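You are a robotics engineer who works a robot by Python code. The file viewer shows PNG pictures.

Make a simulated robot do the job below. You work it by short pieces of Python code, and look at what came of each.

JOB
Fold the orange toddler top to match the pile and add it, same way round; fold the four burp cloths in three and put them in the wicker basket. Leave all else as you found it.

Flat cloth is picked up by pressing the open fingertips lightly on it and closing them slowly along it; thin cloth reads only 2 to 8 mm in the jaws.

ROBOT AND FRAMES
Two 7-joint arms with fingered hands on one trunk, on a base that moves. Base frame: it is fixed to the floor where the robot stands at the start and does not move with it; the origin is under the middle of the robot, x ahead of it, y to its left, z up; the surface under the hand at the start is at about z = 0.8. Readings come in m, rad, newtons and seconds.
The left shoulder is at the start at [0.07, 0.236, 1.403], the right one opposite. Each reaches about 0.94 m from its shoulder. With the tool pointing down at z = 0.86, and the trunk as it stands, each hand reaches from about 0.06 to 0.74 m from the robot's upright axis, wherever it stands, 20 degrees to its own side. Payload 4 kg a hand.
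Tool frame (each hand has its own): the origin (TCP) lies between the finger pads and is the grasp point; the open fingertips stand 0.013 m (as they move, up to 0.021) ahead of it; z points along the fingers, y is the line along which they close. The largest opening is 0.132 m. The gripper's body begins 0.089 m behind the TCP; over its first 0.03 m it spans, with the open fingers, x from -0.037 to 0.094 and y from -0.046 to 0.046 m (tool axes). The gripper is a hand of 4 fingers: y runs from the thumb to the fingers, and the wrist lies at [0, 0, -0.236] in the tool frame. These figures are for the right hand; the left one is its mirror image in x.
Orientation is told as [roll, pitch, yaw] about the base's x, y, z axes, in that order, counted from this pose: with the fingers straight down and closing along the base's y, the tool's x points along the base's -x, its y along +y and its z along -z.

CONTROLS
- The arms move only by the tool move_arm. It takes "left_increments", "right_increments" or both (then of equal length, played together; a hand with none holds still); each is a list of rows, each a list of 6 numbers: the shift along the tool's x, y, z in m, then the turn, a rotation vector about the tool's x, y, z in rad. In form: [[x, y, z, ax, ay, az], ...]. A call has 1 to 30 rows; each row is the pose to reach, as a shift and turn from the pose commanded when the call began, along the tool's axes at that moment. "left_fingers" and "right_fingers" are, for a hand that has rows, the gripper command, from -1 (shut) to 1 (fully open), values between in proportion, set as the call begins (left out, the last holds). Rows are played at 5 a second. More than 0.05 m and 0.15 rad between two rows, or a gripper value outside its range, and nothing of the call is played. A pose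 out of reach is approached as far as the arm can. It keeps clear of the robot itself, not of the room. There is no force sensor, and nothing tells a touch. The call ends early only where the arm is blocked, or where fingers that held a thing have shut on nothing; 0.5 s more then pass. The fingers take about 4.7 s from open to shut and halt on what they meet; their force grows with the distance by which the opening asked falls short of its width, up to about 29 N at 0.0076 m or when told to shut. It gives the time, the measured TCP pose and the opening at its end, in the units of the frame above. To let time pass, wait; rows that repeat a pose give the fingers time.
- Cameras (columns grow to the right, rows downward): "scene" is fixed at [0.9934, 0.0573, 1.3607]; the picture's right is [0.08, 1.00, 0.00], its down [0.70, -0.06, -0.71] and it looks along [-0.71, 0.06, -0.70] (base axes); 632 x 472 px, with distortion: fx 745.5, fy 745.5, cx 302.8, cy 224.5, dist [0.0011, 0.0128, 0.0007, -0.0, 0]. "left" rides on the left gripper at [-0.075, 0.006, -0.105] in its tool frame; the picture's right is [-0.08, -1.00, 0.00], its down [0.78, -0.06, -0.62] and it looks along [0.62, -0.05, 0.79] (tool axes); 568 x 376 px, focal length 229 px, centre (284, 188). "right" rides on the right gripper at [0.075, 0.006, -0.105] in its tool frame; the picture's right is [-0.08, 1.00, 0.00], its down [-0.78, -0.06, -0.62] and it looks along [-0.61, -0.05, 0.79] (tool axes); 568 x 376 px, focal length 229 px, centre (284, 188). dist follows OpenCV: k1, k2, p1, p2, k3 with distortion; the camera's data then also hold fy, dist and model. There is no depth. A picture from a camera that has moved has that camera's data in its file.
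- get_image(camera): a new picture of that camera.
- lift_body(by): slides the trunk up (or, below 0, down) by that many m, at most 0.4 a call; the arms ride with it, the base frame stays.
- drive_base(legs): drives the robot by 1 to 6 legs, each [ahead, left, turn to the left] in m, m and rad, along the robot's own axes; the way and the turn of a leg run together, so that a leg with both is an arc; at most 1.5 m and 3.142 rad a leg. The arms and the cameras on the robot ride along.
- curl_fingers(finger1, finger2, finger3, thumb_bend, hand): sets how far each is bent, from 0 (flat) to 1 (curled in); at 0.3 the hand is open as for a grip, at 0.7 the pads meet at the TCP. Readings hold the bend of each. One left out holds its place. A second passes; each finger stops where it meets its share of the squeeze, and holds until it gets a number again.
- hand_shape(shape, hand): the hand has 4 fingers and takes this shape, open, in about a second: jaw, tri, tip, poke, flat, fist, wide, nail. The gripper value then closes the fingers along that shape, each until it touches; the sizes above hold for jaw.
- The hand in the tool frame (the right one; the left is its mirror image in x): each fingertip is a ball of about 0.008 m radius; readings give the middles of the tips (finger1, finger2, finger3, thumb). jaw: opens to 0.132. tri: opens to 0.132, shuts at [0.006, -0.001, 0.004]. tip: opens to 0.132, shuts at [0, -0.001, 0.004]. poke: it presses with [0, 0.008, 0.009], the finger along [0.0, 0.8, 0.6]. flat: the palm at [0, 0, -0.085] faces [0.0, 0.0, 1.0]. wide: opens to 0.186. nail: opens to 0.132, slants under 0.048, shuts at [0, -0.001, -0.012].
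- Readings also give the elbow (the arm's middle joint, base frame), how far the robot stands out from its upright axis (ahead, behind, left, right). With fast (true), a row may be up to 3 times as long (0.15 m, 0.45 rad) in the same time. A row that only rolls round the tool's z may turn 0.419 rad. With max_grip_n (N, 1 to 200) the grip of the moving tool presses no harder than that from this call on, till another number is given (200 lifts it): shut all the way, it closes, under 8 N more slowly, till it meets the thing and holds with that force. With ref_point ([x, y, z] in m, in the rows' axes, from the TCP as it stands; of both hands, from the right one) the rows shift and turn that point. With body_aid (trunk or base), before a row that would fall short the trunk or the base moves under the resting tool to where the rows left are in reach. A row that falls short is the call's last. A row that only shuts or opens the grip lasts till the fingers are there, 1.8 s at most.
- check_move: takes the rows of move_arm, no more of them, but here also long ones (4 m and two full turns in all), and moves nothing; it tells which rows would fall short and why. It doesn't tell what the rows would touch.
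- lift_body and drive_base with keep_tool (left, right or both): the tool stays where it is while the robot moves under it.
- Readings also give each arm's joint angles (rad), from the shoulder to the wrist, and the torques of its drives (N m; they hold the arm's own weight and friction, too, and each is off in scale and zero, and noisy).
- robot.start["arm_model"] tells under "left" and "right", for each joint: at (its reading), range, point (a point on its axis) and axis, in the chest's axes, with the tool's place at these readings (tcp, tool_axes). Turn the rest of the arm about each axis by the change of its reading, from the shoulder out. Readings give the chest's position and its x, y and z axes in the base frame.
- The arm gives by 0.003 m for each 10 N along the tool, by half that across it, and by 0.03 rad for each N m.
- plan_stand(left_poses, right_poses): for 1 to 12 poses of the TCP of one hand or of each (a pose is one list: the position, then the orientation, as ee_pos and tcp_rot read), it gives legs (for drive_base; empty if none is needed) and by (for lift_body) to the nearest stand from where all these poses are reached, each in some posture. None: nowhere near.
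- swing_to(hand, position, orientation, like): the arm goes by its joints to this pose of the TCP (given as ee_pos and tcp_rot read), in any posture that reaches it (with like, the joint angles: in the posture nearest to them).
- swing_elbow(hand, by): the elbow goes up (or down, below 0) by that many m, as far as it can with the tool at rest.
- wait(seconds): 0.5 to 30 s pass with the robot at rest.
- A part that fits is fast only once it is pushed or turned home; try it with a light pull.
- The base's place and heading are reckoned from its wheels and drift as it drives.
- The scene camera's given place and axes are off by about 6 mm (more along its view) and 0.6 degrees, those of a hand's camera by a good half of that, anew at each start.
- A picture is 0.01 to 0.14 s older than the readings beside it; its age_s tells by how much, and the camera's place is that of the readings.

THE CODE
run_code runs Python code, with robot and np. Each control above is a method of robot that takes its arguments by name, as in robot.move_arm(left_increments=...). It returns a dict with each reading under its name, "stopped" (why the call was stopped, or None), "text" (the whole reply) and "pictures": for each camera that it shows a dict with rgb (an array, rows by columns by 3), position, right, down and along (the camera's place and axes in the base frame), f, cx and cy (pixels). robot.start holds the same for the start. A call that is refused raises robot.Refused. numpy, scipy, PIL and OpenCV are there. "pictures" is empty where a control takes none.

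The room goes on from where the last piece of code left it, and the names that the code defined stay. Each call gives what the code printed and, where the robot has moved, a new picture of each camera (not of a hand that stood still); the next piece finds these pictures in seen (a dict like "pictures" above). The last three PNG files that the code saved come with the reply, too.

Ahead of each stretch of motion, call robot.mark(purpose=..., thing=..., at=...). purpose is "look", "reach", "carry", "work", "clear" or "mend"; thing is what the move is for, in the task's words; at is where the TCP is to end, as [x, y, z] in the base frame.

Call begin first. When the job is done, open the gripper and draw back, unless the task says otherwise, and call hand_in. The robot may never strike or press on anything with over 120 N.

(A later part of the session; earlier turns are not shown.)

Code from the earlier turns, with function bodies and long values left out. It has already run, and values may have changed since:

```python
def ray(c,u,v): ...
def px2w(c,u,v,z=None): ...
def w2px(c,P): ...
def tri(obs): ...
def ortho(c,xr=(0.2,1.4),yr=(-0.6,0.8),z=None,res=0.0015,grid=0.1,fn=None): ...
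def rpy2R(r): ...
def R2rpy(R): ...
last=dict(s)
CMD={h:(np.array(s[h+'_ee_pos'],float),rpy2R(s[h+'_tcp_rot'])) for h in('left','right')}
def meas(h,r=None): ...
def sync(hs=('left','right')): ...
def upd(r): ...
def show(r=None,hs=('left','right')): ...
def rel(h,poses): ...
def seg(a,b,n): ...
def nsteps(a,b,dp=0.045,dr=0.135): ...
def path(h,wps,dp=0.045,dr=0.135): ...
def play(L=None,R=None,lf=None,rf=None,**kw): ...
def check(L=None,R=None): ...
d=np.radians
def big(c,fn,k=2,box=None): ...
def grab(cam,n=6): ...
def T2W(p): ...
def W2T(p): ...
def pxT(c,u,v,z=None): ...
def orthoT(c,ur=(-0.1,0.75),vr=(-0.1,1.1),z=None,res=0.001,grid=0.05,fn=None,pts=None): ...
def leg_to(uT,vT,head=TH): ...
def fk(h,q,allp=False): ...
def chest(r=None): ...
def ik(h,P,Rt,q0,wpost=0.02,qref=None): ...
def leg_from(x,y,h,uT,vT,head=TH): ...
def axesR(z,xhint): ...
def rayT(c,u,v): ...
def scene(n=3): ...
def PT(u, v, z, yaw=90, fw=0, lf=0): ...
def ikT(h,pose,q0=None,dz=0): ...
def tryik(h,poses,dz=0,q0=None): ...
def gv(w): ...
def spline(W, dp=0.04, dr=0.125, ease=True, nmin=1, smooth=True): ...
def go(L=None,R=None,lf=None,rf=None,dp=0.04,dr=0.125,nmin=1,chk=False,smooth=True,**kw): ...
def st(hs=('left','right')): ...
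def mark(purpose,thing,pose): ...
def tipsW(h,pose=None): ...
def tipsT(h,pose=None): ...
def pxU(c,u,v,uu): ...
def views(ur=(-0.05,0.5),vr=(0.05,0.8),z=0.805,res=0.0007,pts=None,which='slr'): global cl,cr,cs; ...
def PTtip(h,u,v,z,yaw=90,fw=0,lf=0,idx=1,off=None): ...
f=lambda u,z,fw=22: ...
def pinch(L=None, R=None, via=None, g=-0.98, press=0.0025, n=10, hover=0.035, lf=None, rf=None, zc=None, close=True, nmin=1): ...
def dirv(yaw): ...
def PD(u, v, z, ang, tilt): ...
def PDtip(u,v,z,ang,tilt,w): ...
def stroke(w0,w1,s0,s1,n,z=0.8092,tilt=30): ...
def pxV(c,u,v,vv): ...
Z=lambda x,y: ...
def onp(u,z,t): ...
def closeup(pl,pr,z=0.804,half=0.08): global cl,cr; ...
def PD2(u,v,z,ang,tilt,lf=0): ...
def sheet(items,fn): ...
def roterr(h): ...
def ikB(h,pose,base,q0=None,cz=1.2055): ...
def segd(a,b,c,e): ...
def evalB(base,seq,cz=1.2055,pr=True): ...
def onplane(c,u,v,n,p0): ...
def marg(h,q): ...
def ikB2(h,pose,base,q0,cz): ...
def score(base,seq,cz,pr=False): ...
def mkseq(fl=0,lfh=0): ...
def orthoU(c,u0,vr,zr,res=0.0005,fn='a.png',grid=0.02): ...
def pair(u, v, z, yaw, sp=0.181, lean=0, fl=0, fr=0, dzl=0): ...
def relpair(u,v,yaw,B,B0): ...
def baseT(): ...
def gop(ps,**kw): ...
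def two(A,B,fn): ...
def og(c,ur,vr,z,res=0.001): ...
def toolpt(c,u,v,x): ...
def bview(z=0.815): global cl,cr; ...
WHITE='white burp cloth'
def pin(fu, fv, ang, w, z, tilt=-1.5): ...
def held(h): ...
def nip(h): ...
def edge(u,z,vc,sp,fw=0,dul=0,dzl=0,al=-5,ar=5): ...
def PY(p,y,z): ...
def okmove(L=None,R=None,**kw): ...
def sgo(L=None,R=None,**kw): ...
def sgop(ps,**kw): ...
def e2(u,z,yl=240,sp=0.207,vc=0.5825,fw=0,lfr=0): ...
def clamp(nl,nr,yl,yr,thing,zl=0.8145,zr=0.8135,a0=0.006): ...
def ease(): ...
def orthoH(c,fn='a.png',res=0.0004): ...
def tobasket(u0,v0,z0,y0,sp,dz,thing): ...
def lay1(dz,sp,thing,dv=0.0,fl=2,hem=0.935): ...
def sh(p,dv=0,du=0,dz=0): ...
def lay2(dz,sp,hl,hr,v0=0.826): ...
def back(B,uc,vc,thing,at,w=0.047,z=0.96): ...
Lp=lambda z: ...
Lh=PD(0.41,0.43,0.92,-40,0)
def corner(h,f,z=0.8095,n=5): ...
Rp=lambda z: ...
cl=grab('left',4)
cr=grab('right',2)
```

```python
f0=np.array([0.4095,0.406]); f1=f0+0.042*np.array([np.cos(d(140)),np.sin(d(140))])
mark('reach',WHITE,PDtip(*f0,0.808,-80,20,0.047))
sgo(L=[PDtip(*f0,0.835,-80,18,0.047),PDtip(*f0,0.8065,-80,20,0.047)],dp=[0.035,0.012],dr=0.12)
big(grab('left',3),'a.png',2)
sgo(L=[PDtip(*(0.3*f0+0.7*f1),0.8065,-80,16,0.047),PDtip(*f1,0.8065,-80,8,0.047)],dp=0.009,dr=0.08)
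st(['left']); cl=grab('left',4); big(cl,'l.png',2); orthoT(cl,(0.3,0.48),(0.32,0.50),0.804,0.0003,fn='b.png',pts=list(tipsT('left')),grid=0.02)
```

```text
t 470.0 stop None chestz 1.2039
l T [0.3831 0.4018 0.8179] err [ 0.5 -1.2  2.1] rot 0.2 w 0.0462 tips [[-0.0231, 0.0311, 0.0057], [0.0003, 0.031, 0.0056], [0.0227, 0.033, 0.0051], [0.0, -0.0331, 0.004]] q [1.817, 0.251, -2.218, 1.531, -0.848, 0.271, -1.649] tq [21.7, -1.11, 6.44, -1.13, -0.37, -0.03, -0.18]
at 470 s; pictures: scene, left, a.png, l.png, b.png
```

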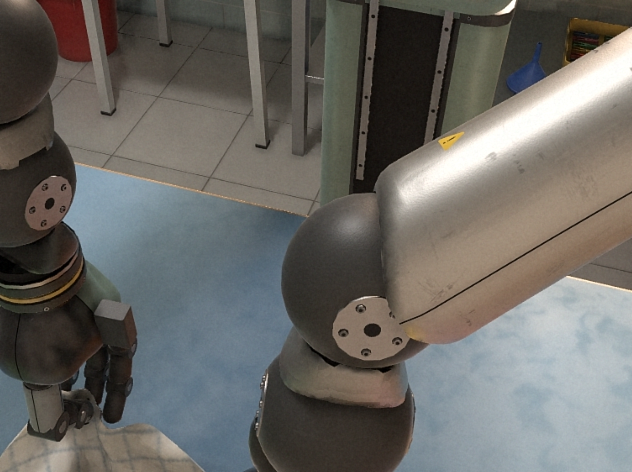

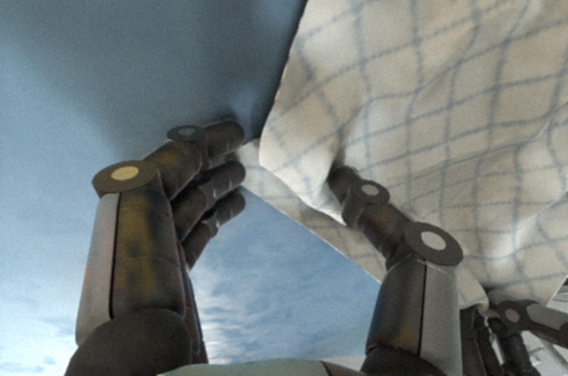

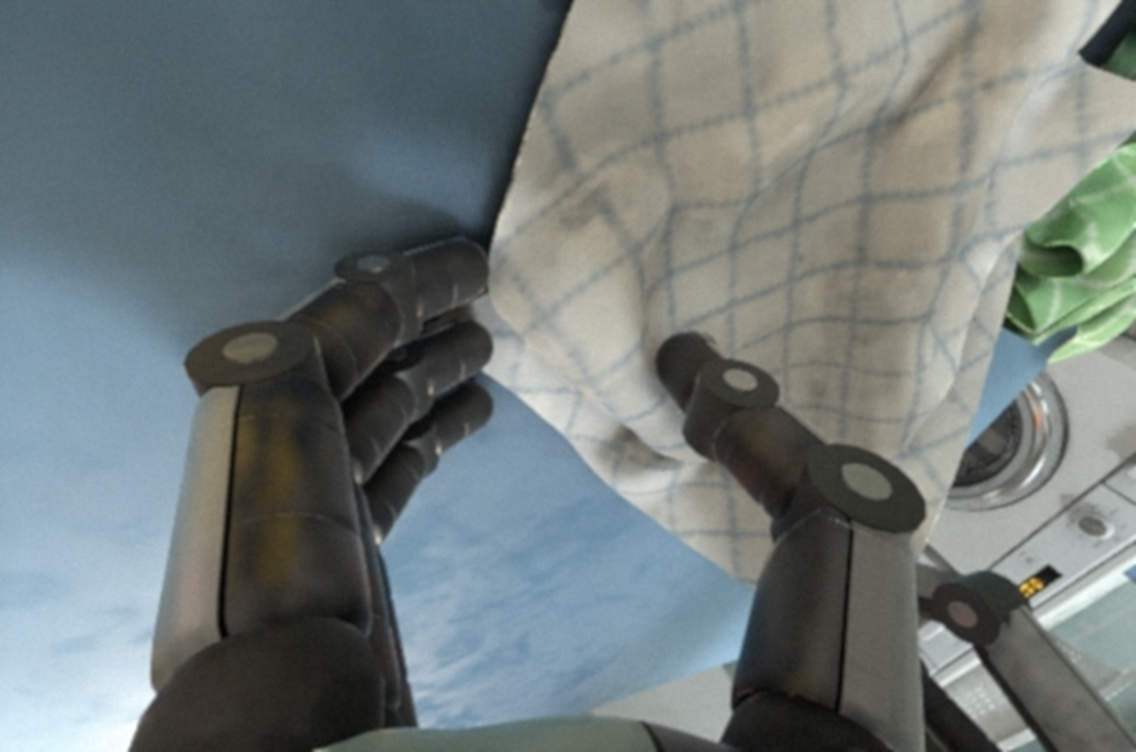

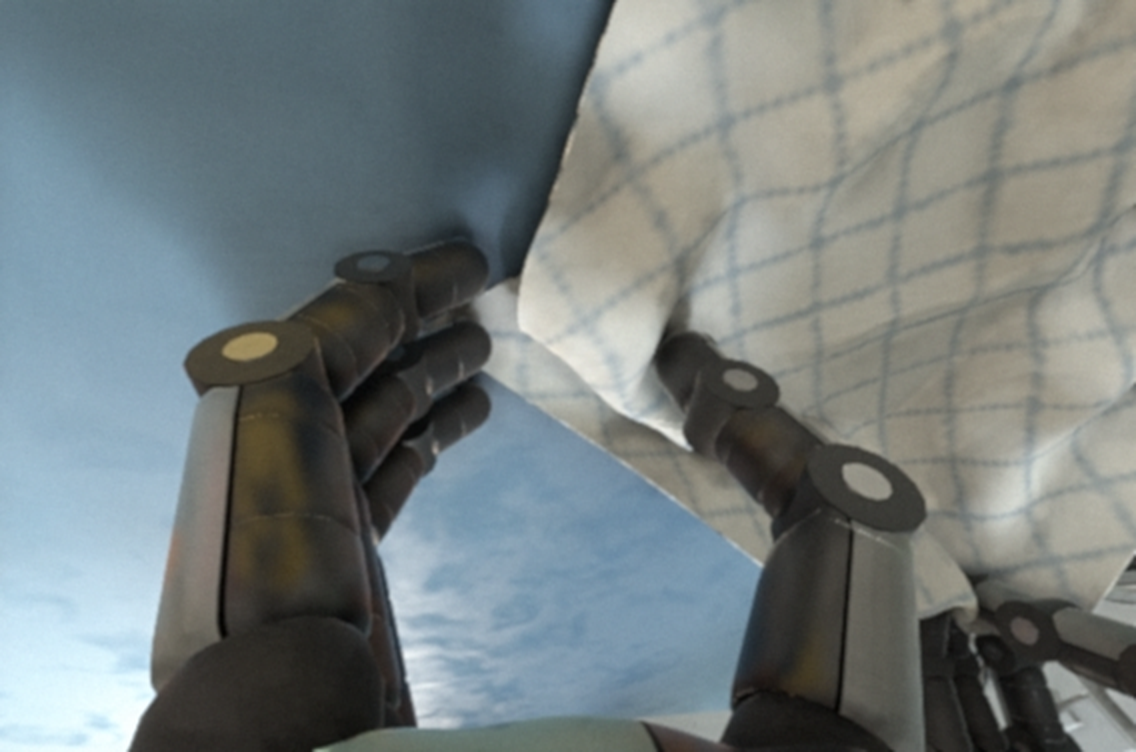

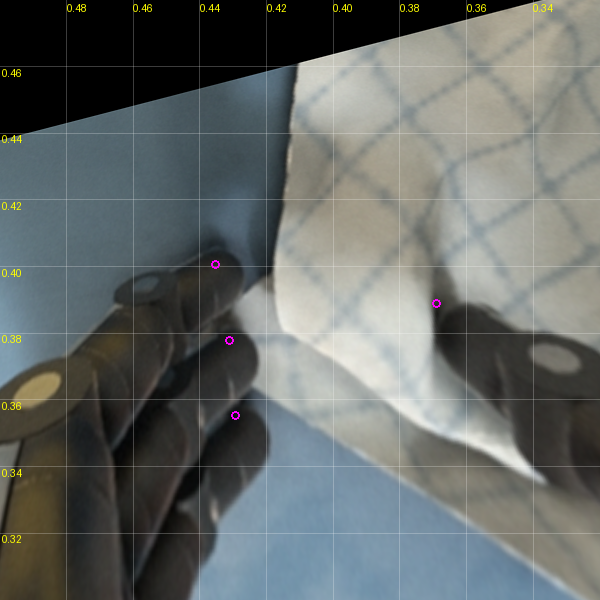

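```python
f1=tipsT('left')[1][:2]; print(f1)
Lp=lambda z: pin(f1[0],f1[1],-116,0.046,z,-2.0)
sgo(L=[PDtip(*f1,0.808,-88,20,0.046),PDtip(*f1,0.808,-114,16,0.046),Lp(0.8095)],dp=0.02,dr=0.12)
st(['left']); cl=grab('left',4); big(cl,'l.png',2); orthoT(cl,(0.3,0.48),(0.32,0.50),0.804,0.0003,fn='b.png',pts=list(tipsT('left')),grid=0.02)
```

```text
[0.3777129  0.43117666]
t 472.7 stop None chestz 1.2035
l T [0.364  0.4013 0.8143] err [-0.1 -2.   4.8] rot 0.7 w 0.047 tips [[-0.0231, 0.0311, 0.0057], [-0.0004, 0.0333, 0.0064], [0.0227, 0.033, 0.0051], [0.0003, -0.0328, 0.0041]] q [1.812, 0.141, -2.204, 1.511, -1.0, 0.25, -2.224] tq [18.37, -0.27, 5.38, -2.38, -0.16, -0.5, -0.19]
at 473 s; pictures: scene, left, l.png, b.png
```

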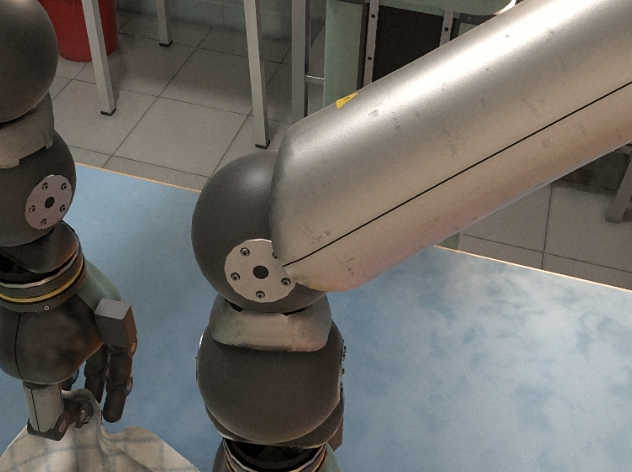

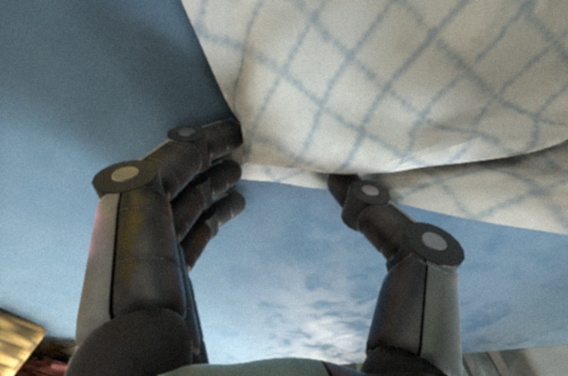

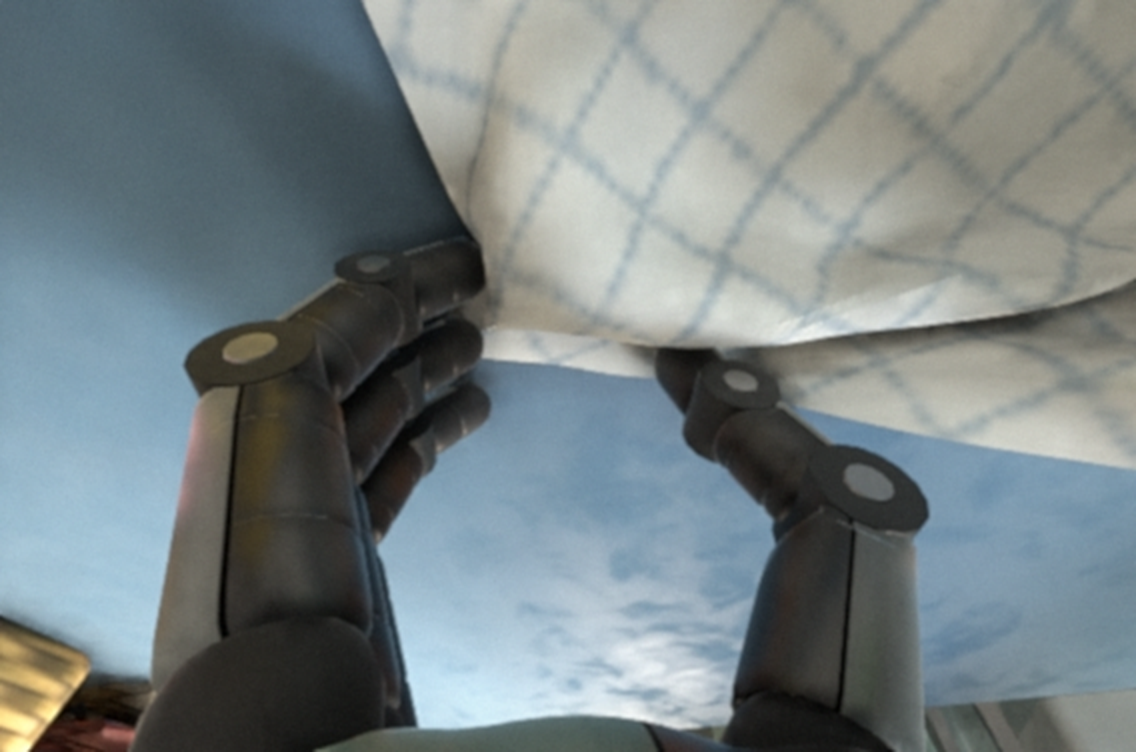

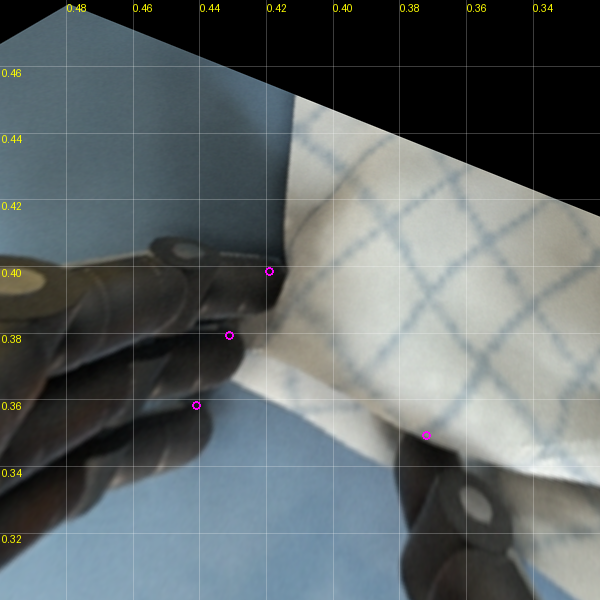

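```python
play(L=[Lp(0.8095)]*5,lf=gv(0.022),max_grip_n=7); big(grab('left',2),'a.png',2)
play(L=[Lp(0.8115)]*5,lf=-0.98,max_grip_n=15); st(['left']); print(held('left')); big(grab('left',3),'b.png',2)
```

```text
STOPPED stopped in row 5 (left hand): the held thing left the tool; the commanded pose is now the measured one
time_s: 476.4
left_ee_pos: [0.7889, 0.0699, 0.8151]
left_tcp_rot: [0.031, -0.004, -0.851]
left_gripper_width: 0.0
left_shape: jaw
left_bend: [0.72, 0.7, 0.72, 0.7]
left_fingertips: [[-0.0233, 0.0008, 0.0046], [0.0, 0.0072, 0.0065], [0.0233, 0.0016, 0.0069], [0.0004, -0.0056, 0.004]]
left_joint angles: [1.815, 0.14, -2.204, 1.515, -1.005, 0.248, -2.218]
left_joint torques: [21.87, -0.45, 6.84, -2.51, -0.13, -0.17, -0.21]
left_elbow: [0.7369, 0.314, 1.27]
right_ee_pos: [0.6802, -0.0769, 0.8554]
right_tcp_rot: [-0.002, 0.0, 1.264]
right_gripper_width: 0.0008
right_shape: jaw
right_bend: [0.74, 0.
t 476.4 stop stopped in row 5 (left hand): the held thing left the tool; the commanded pose is now the measured one chestz 1.2036
l T [0.3642 0.4015 0.8151] err [0. 0. 0.] rot 0.0 w 0.0 tips [[-0.0233, 0.0008, 0.0046], [0.0, 0.0072, 0.0065], [0.0233, 0.0016, 0.0069], [0.0004, -0.0056, 0.004]] q [1.815, 0.14, -2.204, 1.515, -1.005, 0.248, -2.218] tq [21.87, -0.45, 6.84, -2.51, -0.13, -0.17, -0.21]
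0.013
at 477 s; pictures: scene, left, a.png, b.png
```

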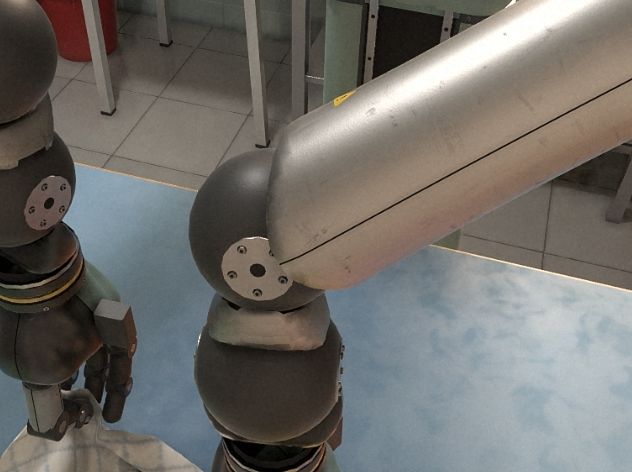

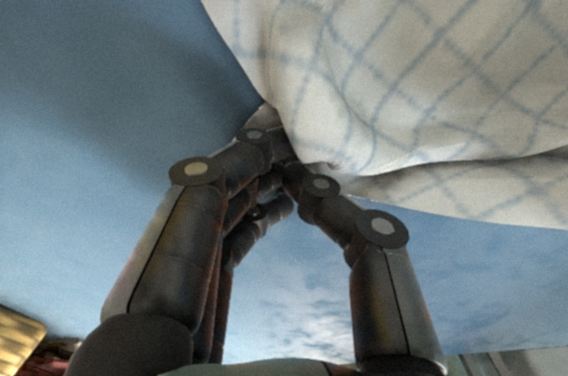

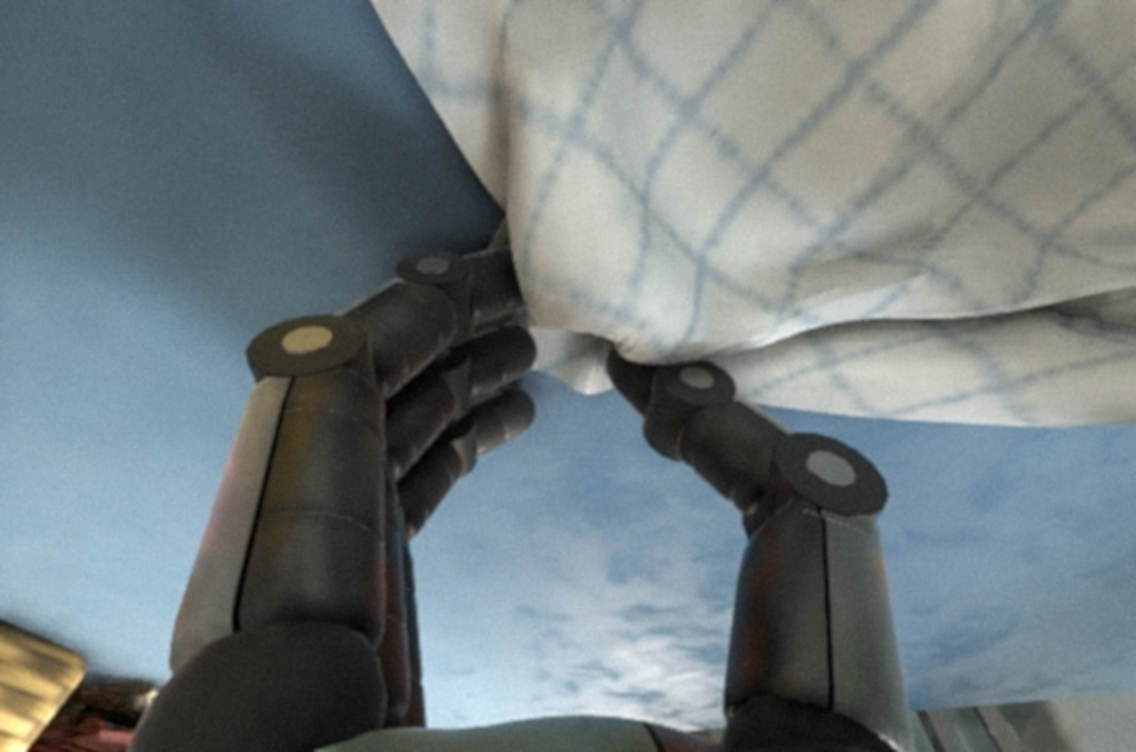

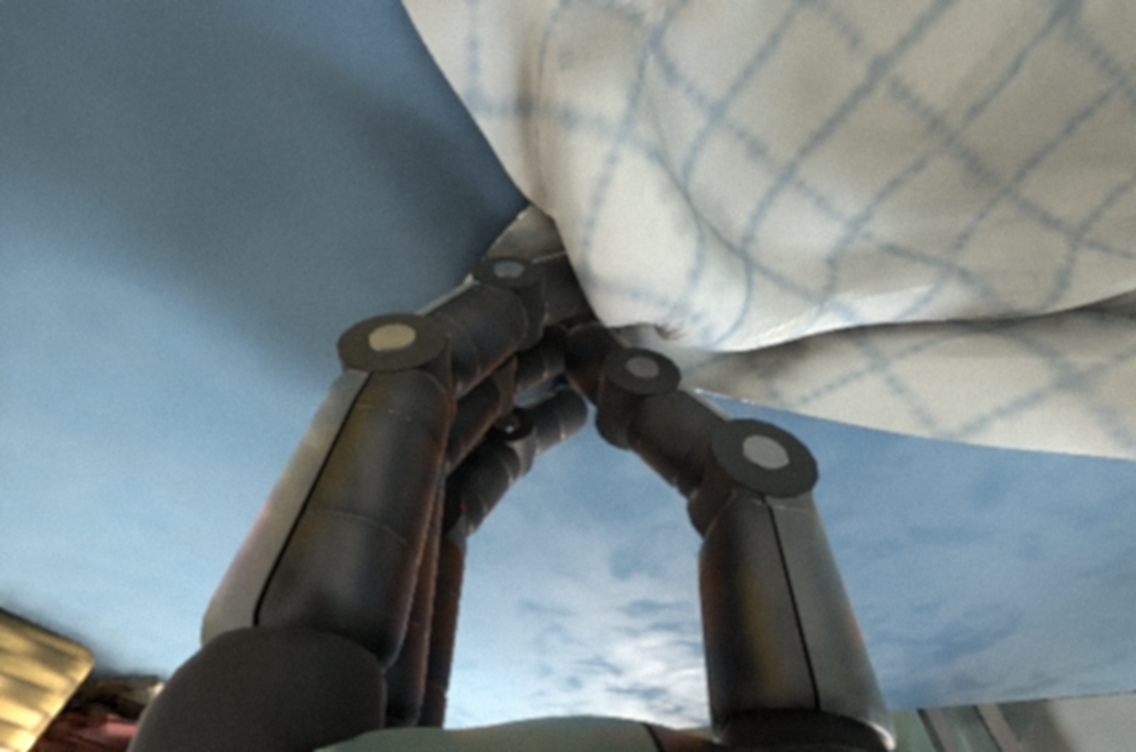

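```python
t2=tipsT('left')[1]; off=np.array(last['left_fingertips'][1]); print(t2)
def tipat(u,v,z,ang,tilt,off):
    p,R=PD(u,v,z,ang,tilt); return (p-R@off,R)
e=t2[:2]+0.08*np.array([np.cos(d(160)),np.sin(d(160))])
R0_=CMD['right']
mark('mend',WHITE,tipat(*e,0.806,-100,10,off))
sgo(L=[tipat(*t2[:2],0.8055,-116,8,off),tipat(*e,0.8055,-104,10,off)],R=[sh(R0_,0.002,-0.002),sh(R0_,0.02,-0.04)],dp=0.012)
Lh=pin(e[0]-0.005,e[1]+0.02,-70,0.048,0.85,0)
sgo(L=[tipat(*e,0.83,-100,10,off)],dp=0.02)
sgo(L=[Lh],lf=gv(0.048),dp=0.02,dr=0.08,nmin=7)
st(); cl=grab('left',4); big(cl,'l.png',2); orthoT(cl,(0.22,0.44),(0.30,0.52),0.804,0.0003,fn='b.png',pts=list(tipsT('left')),grid=0.02); big(scene(2),'s.png',1.6)
```

```text
[0.36742658 0.40816772 0.80882634]
t 482.8 stop None chestz 1.2029
l T [0.2982 0.4258 0.8481] err [-0.   0.4 -1.9] rot 0.3 w 0.0477 tips [[-0.0234, 0.0309, 0.0056], [-0.0001, 0.0326, 0.0048], [0.0234, 0.0314, 0.0057], [0.0002, -0.0333, 0.0034]] q [1.834, 0.337, -2.047, 1.833, -1.138, 0.136, -1.323] tq [22.42, -1.67, 9.38, -0.5, -0.1, -0.03, -0.19]
r T [0.2818 0.245  0.8555] err [1.8 0.  0.5] rot 0.2 w 0.0008 tips [[0.0234, 0.0, 0.0026], [0.0, 0.0128, 0.0063], [-0.0237, 0.0012, 0.0017], [0.0006, -0.0038, 0.0005]] q [1.791, 0.445, -1.958, 1.92, -1.23, 0.084, -0.213] tq [18.27, 0.59, 8.52, -0.1, -0.02, -0.02, 0.11]
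at 483 s; pictures: scene, right, left, l.png, b.png, s.png
```

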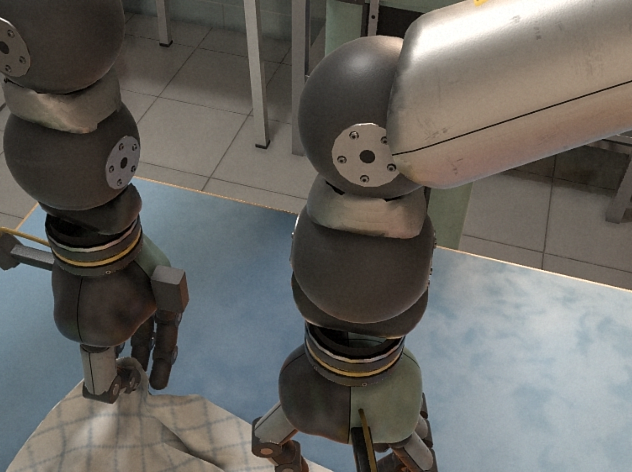

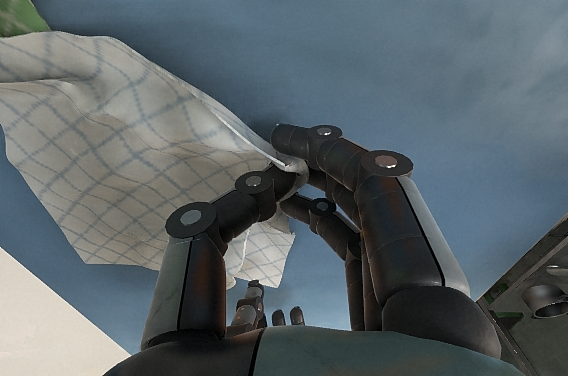

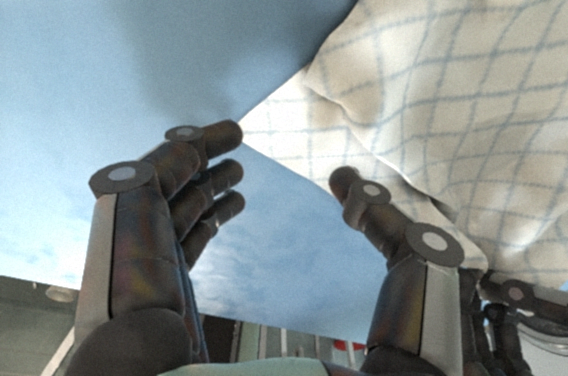

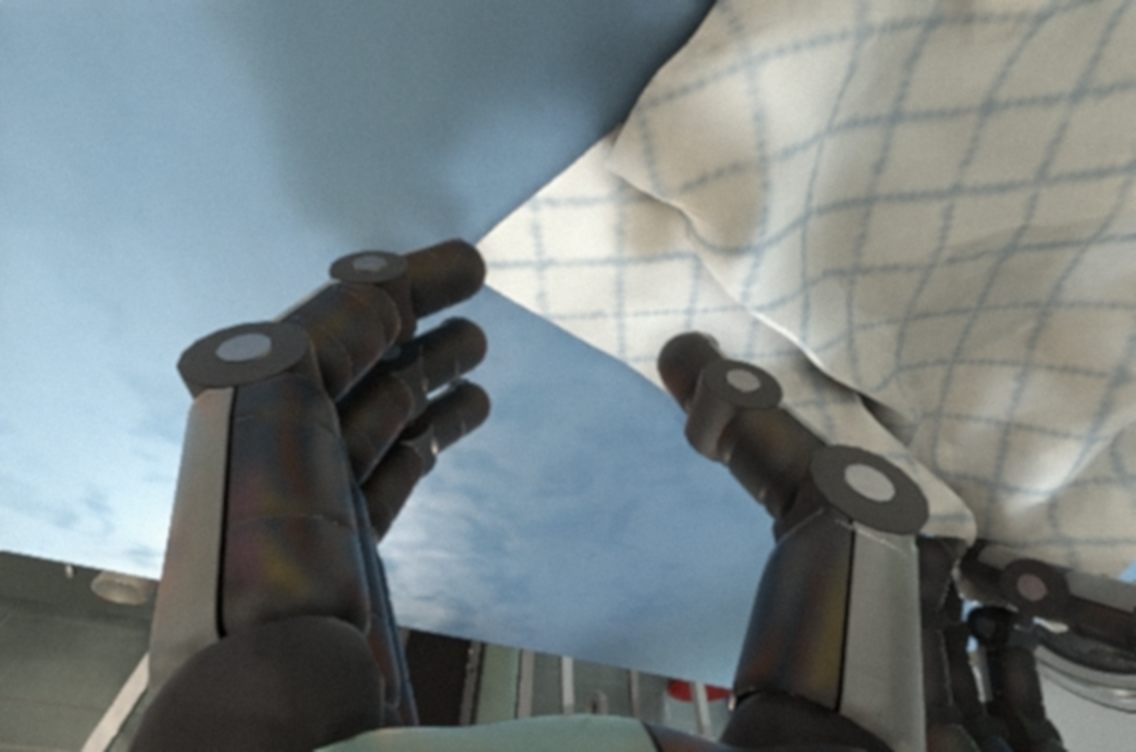

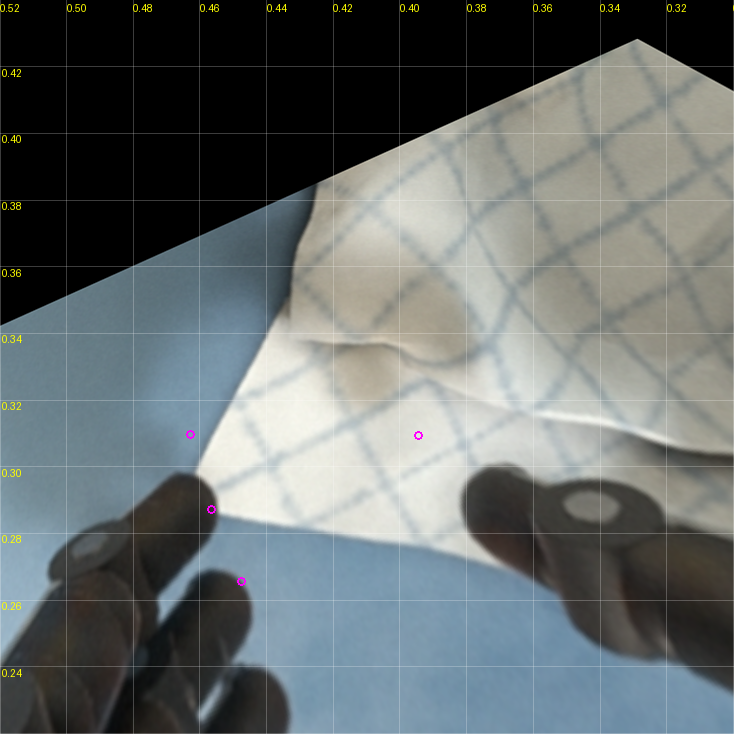

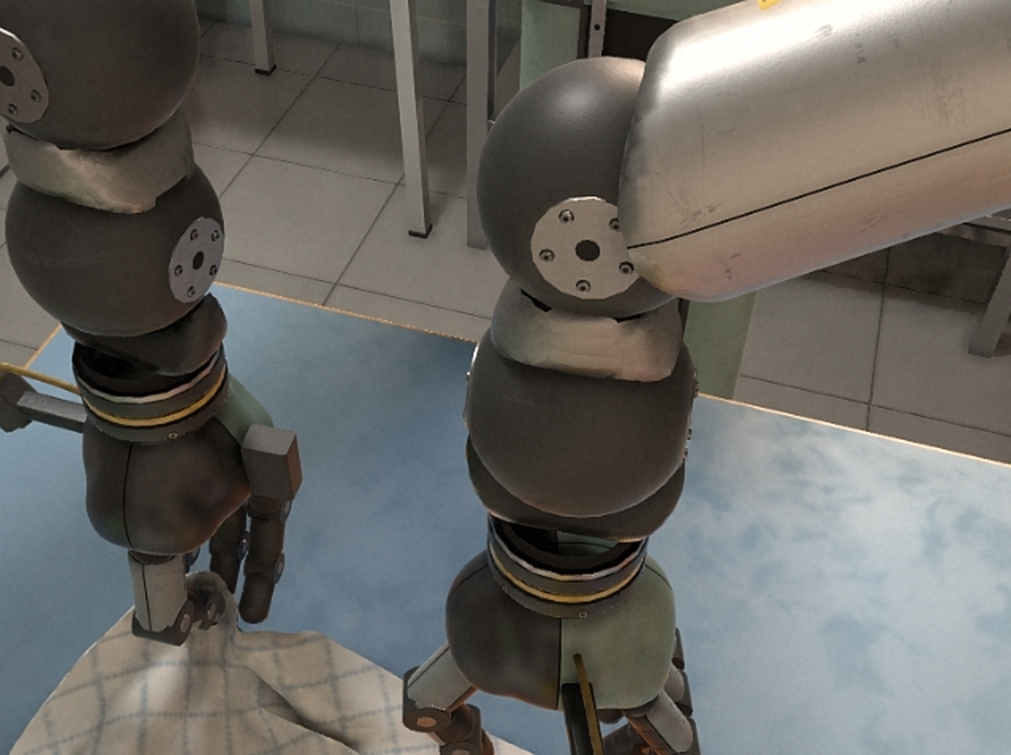

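```python
def corner(h,f,z=0.809,n=5):
    K=h[0].upper(); F=K.lower()+'f'
    sgo(**{K:[f(z+0.018),f(z)]},dp=0.013)
    play(**{K:[f(z)]*n,F:gv(0.022)},max_grip_n=7)
    c=grab(h,2); big(c,'a.png',2)
    play(**{K:[f(z+0.0005)]*5,F:-0.98},max_grip_n=15)
    st([h]); print('held',held(h)); c=grab(h,2); big(c,'b.png',2)
Lp=lambda z: pin(0.293,0.458,-69,0.048,z,-2.0)
mark('reach',WHITE,Lp(0.81)); corner('left',Lp,0.810)
```

```text
t 488.1 stop None chestz 1.2027
l T [0.3053 0.4294 0.8121] err [0.8 1.2 1.6] rot 0.4 w 0.008 tips [[-0.0223, 0.006, 0.0026], [0.0002, 0.01, 0.0032], [0.0236, 0.0039, 0.0026], [0.0001, -0.0073, 0.0002]] q [1.766, 0.288, -2.087, 1.74, -1.127, 0.112, -1.342] tq [18.46, -2.01, 6.69, -0.03, 0.5, -0.15, -0.24]
held 0.0176
at 488 s; pictures: scene, left, a.png, b.png
```

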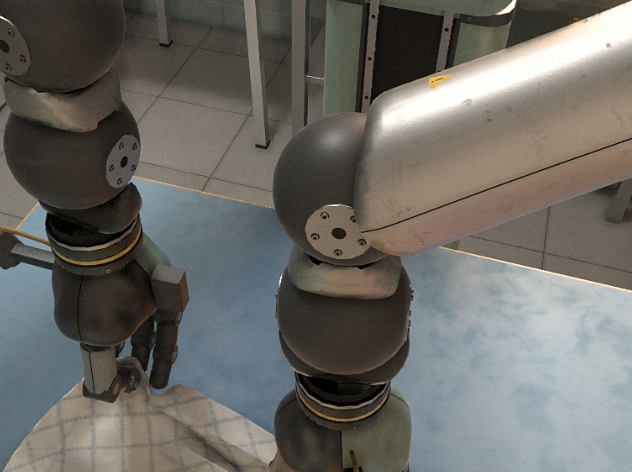

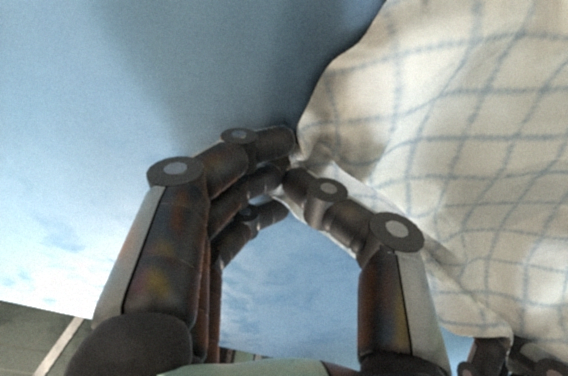

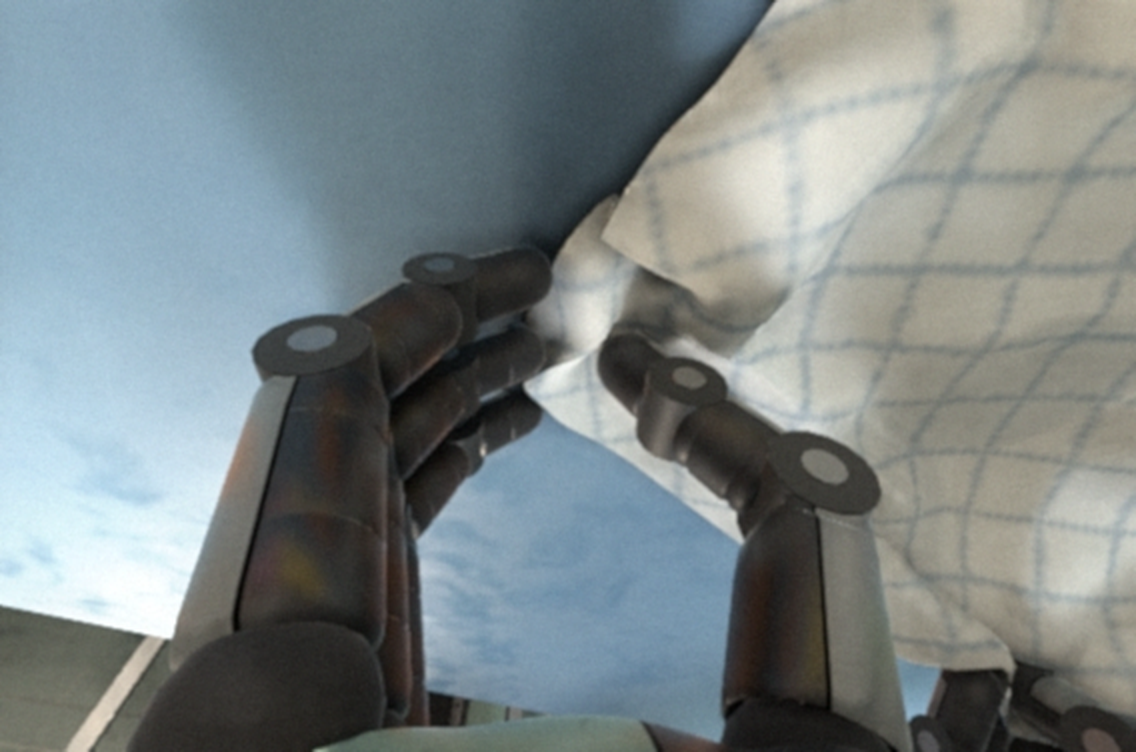

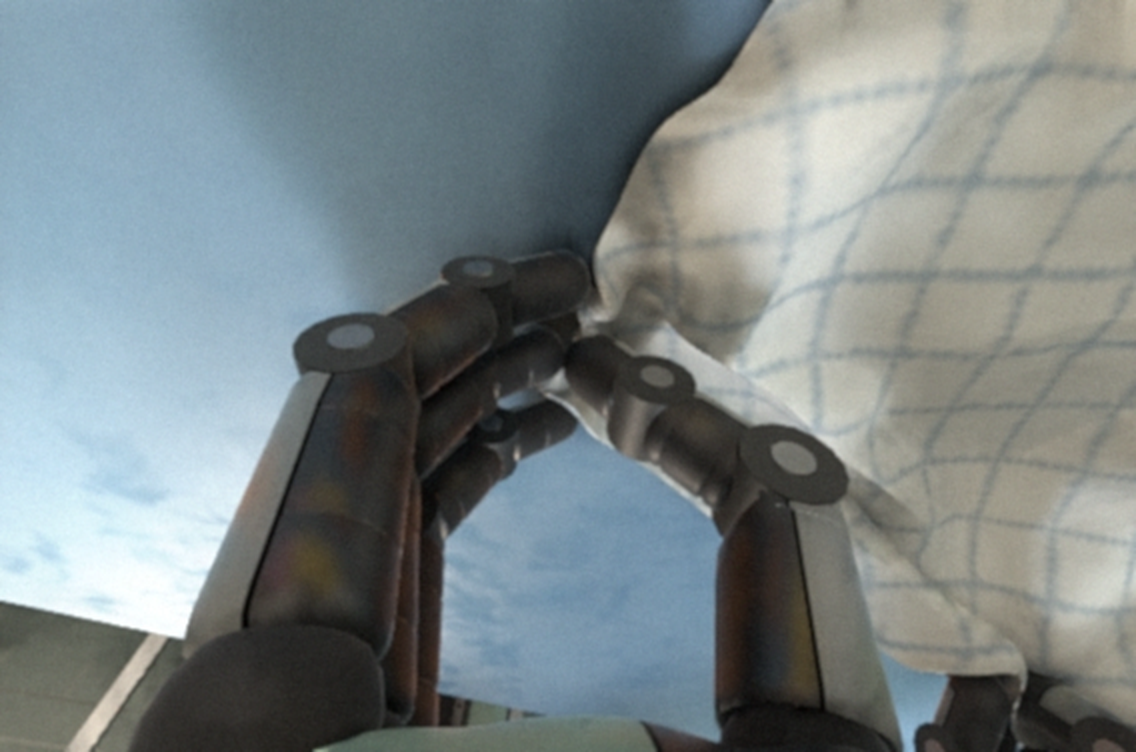

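```python
mark('work',WHITE,PD(0.40,0.50,1.05,-30,0))
sgo(L=[PD(0.306,0.43,0.83,-68,-1),PD(0.31,0.445,0.865,-60,0)],R=[PD(0.285,0.246,0.858,5,0),PD(0.295,0.25,0.868,8,0)],dp=0.014)
st(); print(held('left'),held('right')); cl=grab('left',4); big(cl,'l.png',2); big(scene(2),'s.png',1.6); big(grab('right',2),'r.png',2)
```

```text
t 489.8 stop None chestz 1.2028
l T [0.3104 0.4456 0.8634] err [ 0.4  0.6 -1.6] rot 0.1 w 0.0006 tips [[-0.0223, -0.0001, 0.0017], [0.0001, 0.0092, 0.0061], [0.023, -0.0002, 0.0023], [-0.0003, -0.0019, -0.0012]] q [1.845, 0.398, -2.019, 1.82, -1.178, 0.159, -1.215] tq [21.49, -2.15, 10.09, -1.5, -0.11, 0.12, -0.25]
r T [0.2966 0.2505 0.8688] err [1.6 0.5 0.8] rot 0.3 w 0.0008 tips [[0.0234, 0.0, 0.0026], [0.0, 0.0128, 0.0063], [-0.0237, 0.0012, 0.0017], [0.0003, -0.0042, 0.0001]] q [1.813, 0.426, -1.95, 1.868, -1.239, 0.127, -0.298] tq [18.77, 0.62, 8.23, -1.1, -0.03, 0.03, 0.08]
0.0133 0.0181
at 490 s; pictures: scene, right, left, l.png, s.png, r.png
```

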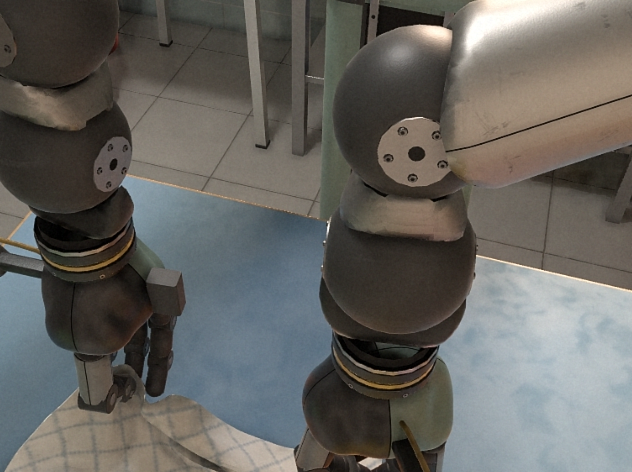

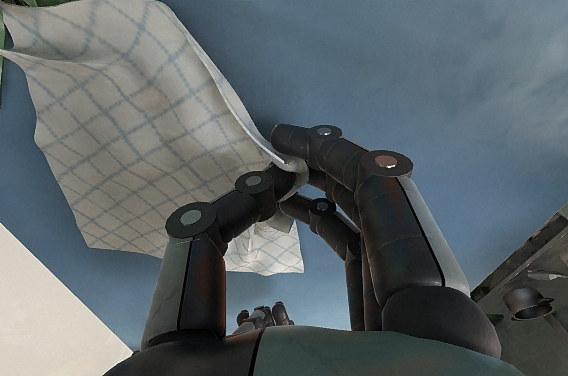

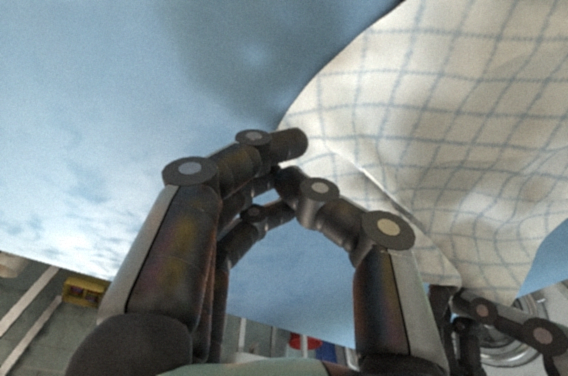

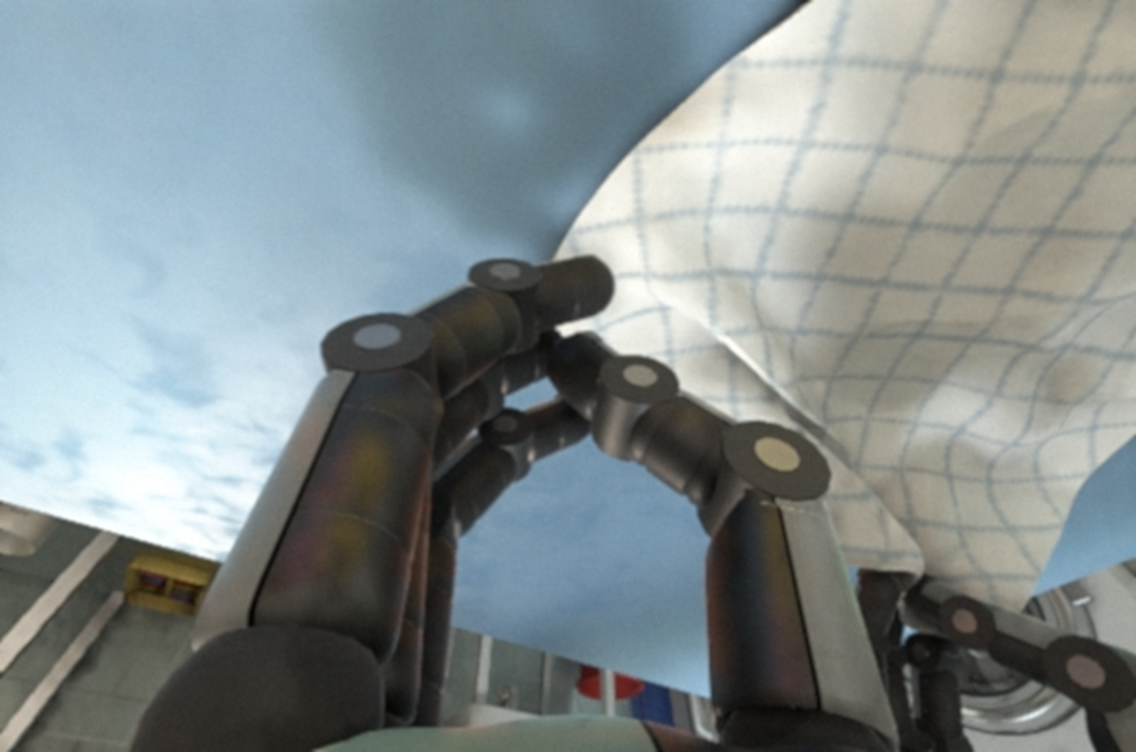

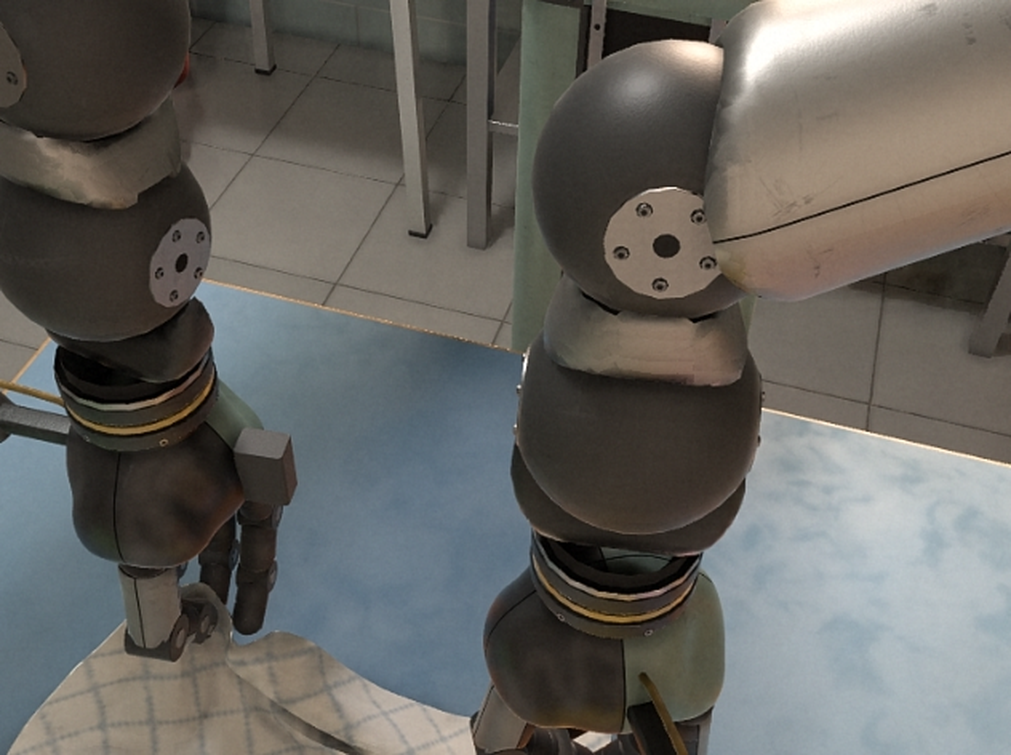

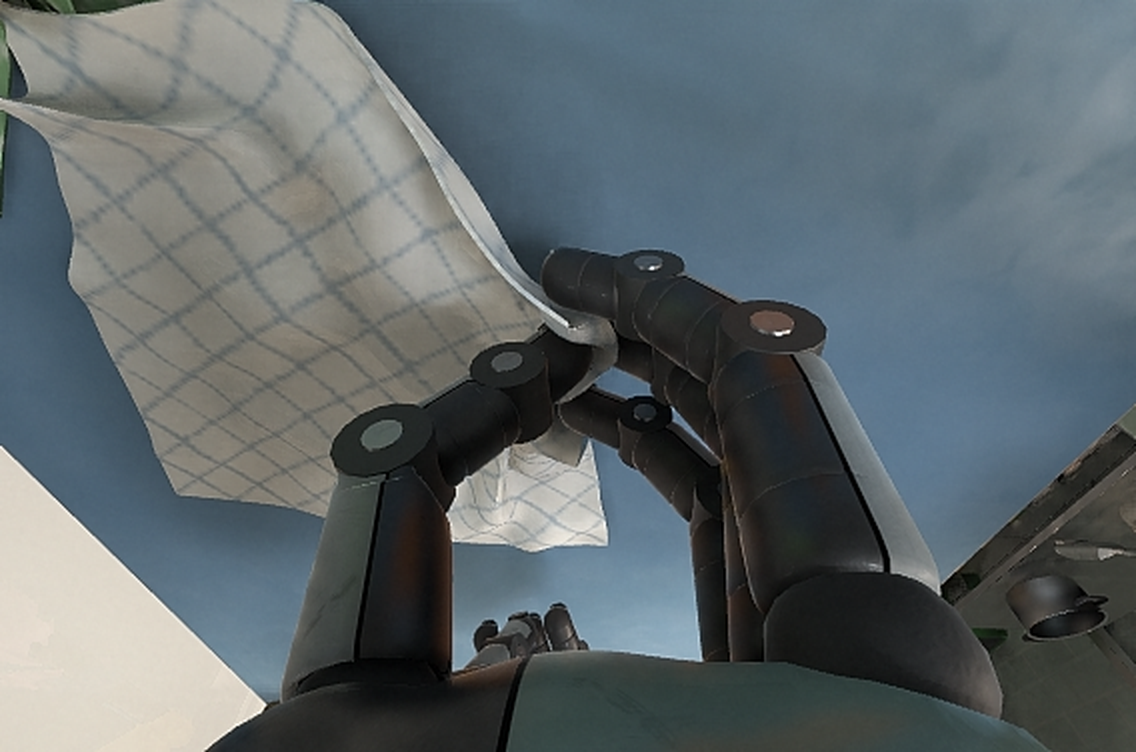

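```python
print(np.round(pxT(cr,607/2,546/2,0.804),3))
Lp=lambda z: pin(0.290,0.447,-58,0.066,z,-1.3)
mark('mend',WHITE,Lp(0.81))
sgo(L=[Lp(0.845)],R=[PD(0.295,0.255,0.85,8,0)],lf=gv(0.066),nmin=11)
cl=grab('left',4); cr=grab('right',2); big(cl,'l.png',2)
two(orthoT(cl,(0.22,0.42),(0.32,0.52),0.804,0.0004,pts=list(tipsT('left')),grid=0.02),orthoT(cr,(0.22,0.42),(0.32,0.52),0.804,0.0004,pts=list(tipsT('left')),grid=0.02),'a.png'); st(['left'])
```

```text
[0.296 0.405 0.804]
t 493.0 stop None chestz 1.2028
l T [0.3117 0.4134 0.8433] err [-0.   1.2 -1.7] rot 0.2 w 0.0659 tips [[-0.0223, 0.0411, 0.0052], [-0.0002, 0.0413, 0.0066], [0.0226, 0.0402, 0.0061], [-0.0002, -0.0435, 0.0044]] q [1.789, 0.288, -2.012, 1.731, -1.183, 0.155, -1.155] tq [21.85, -0.59, 9.76, -0.71, -0.08, -0.02, -0.18]
at 493 s; pictures: scene, right, left, l.png, a.png
```

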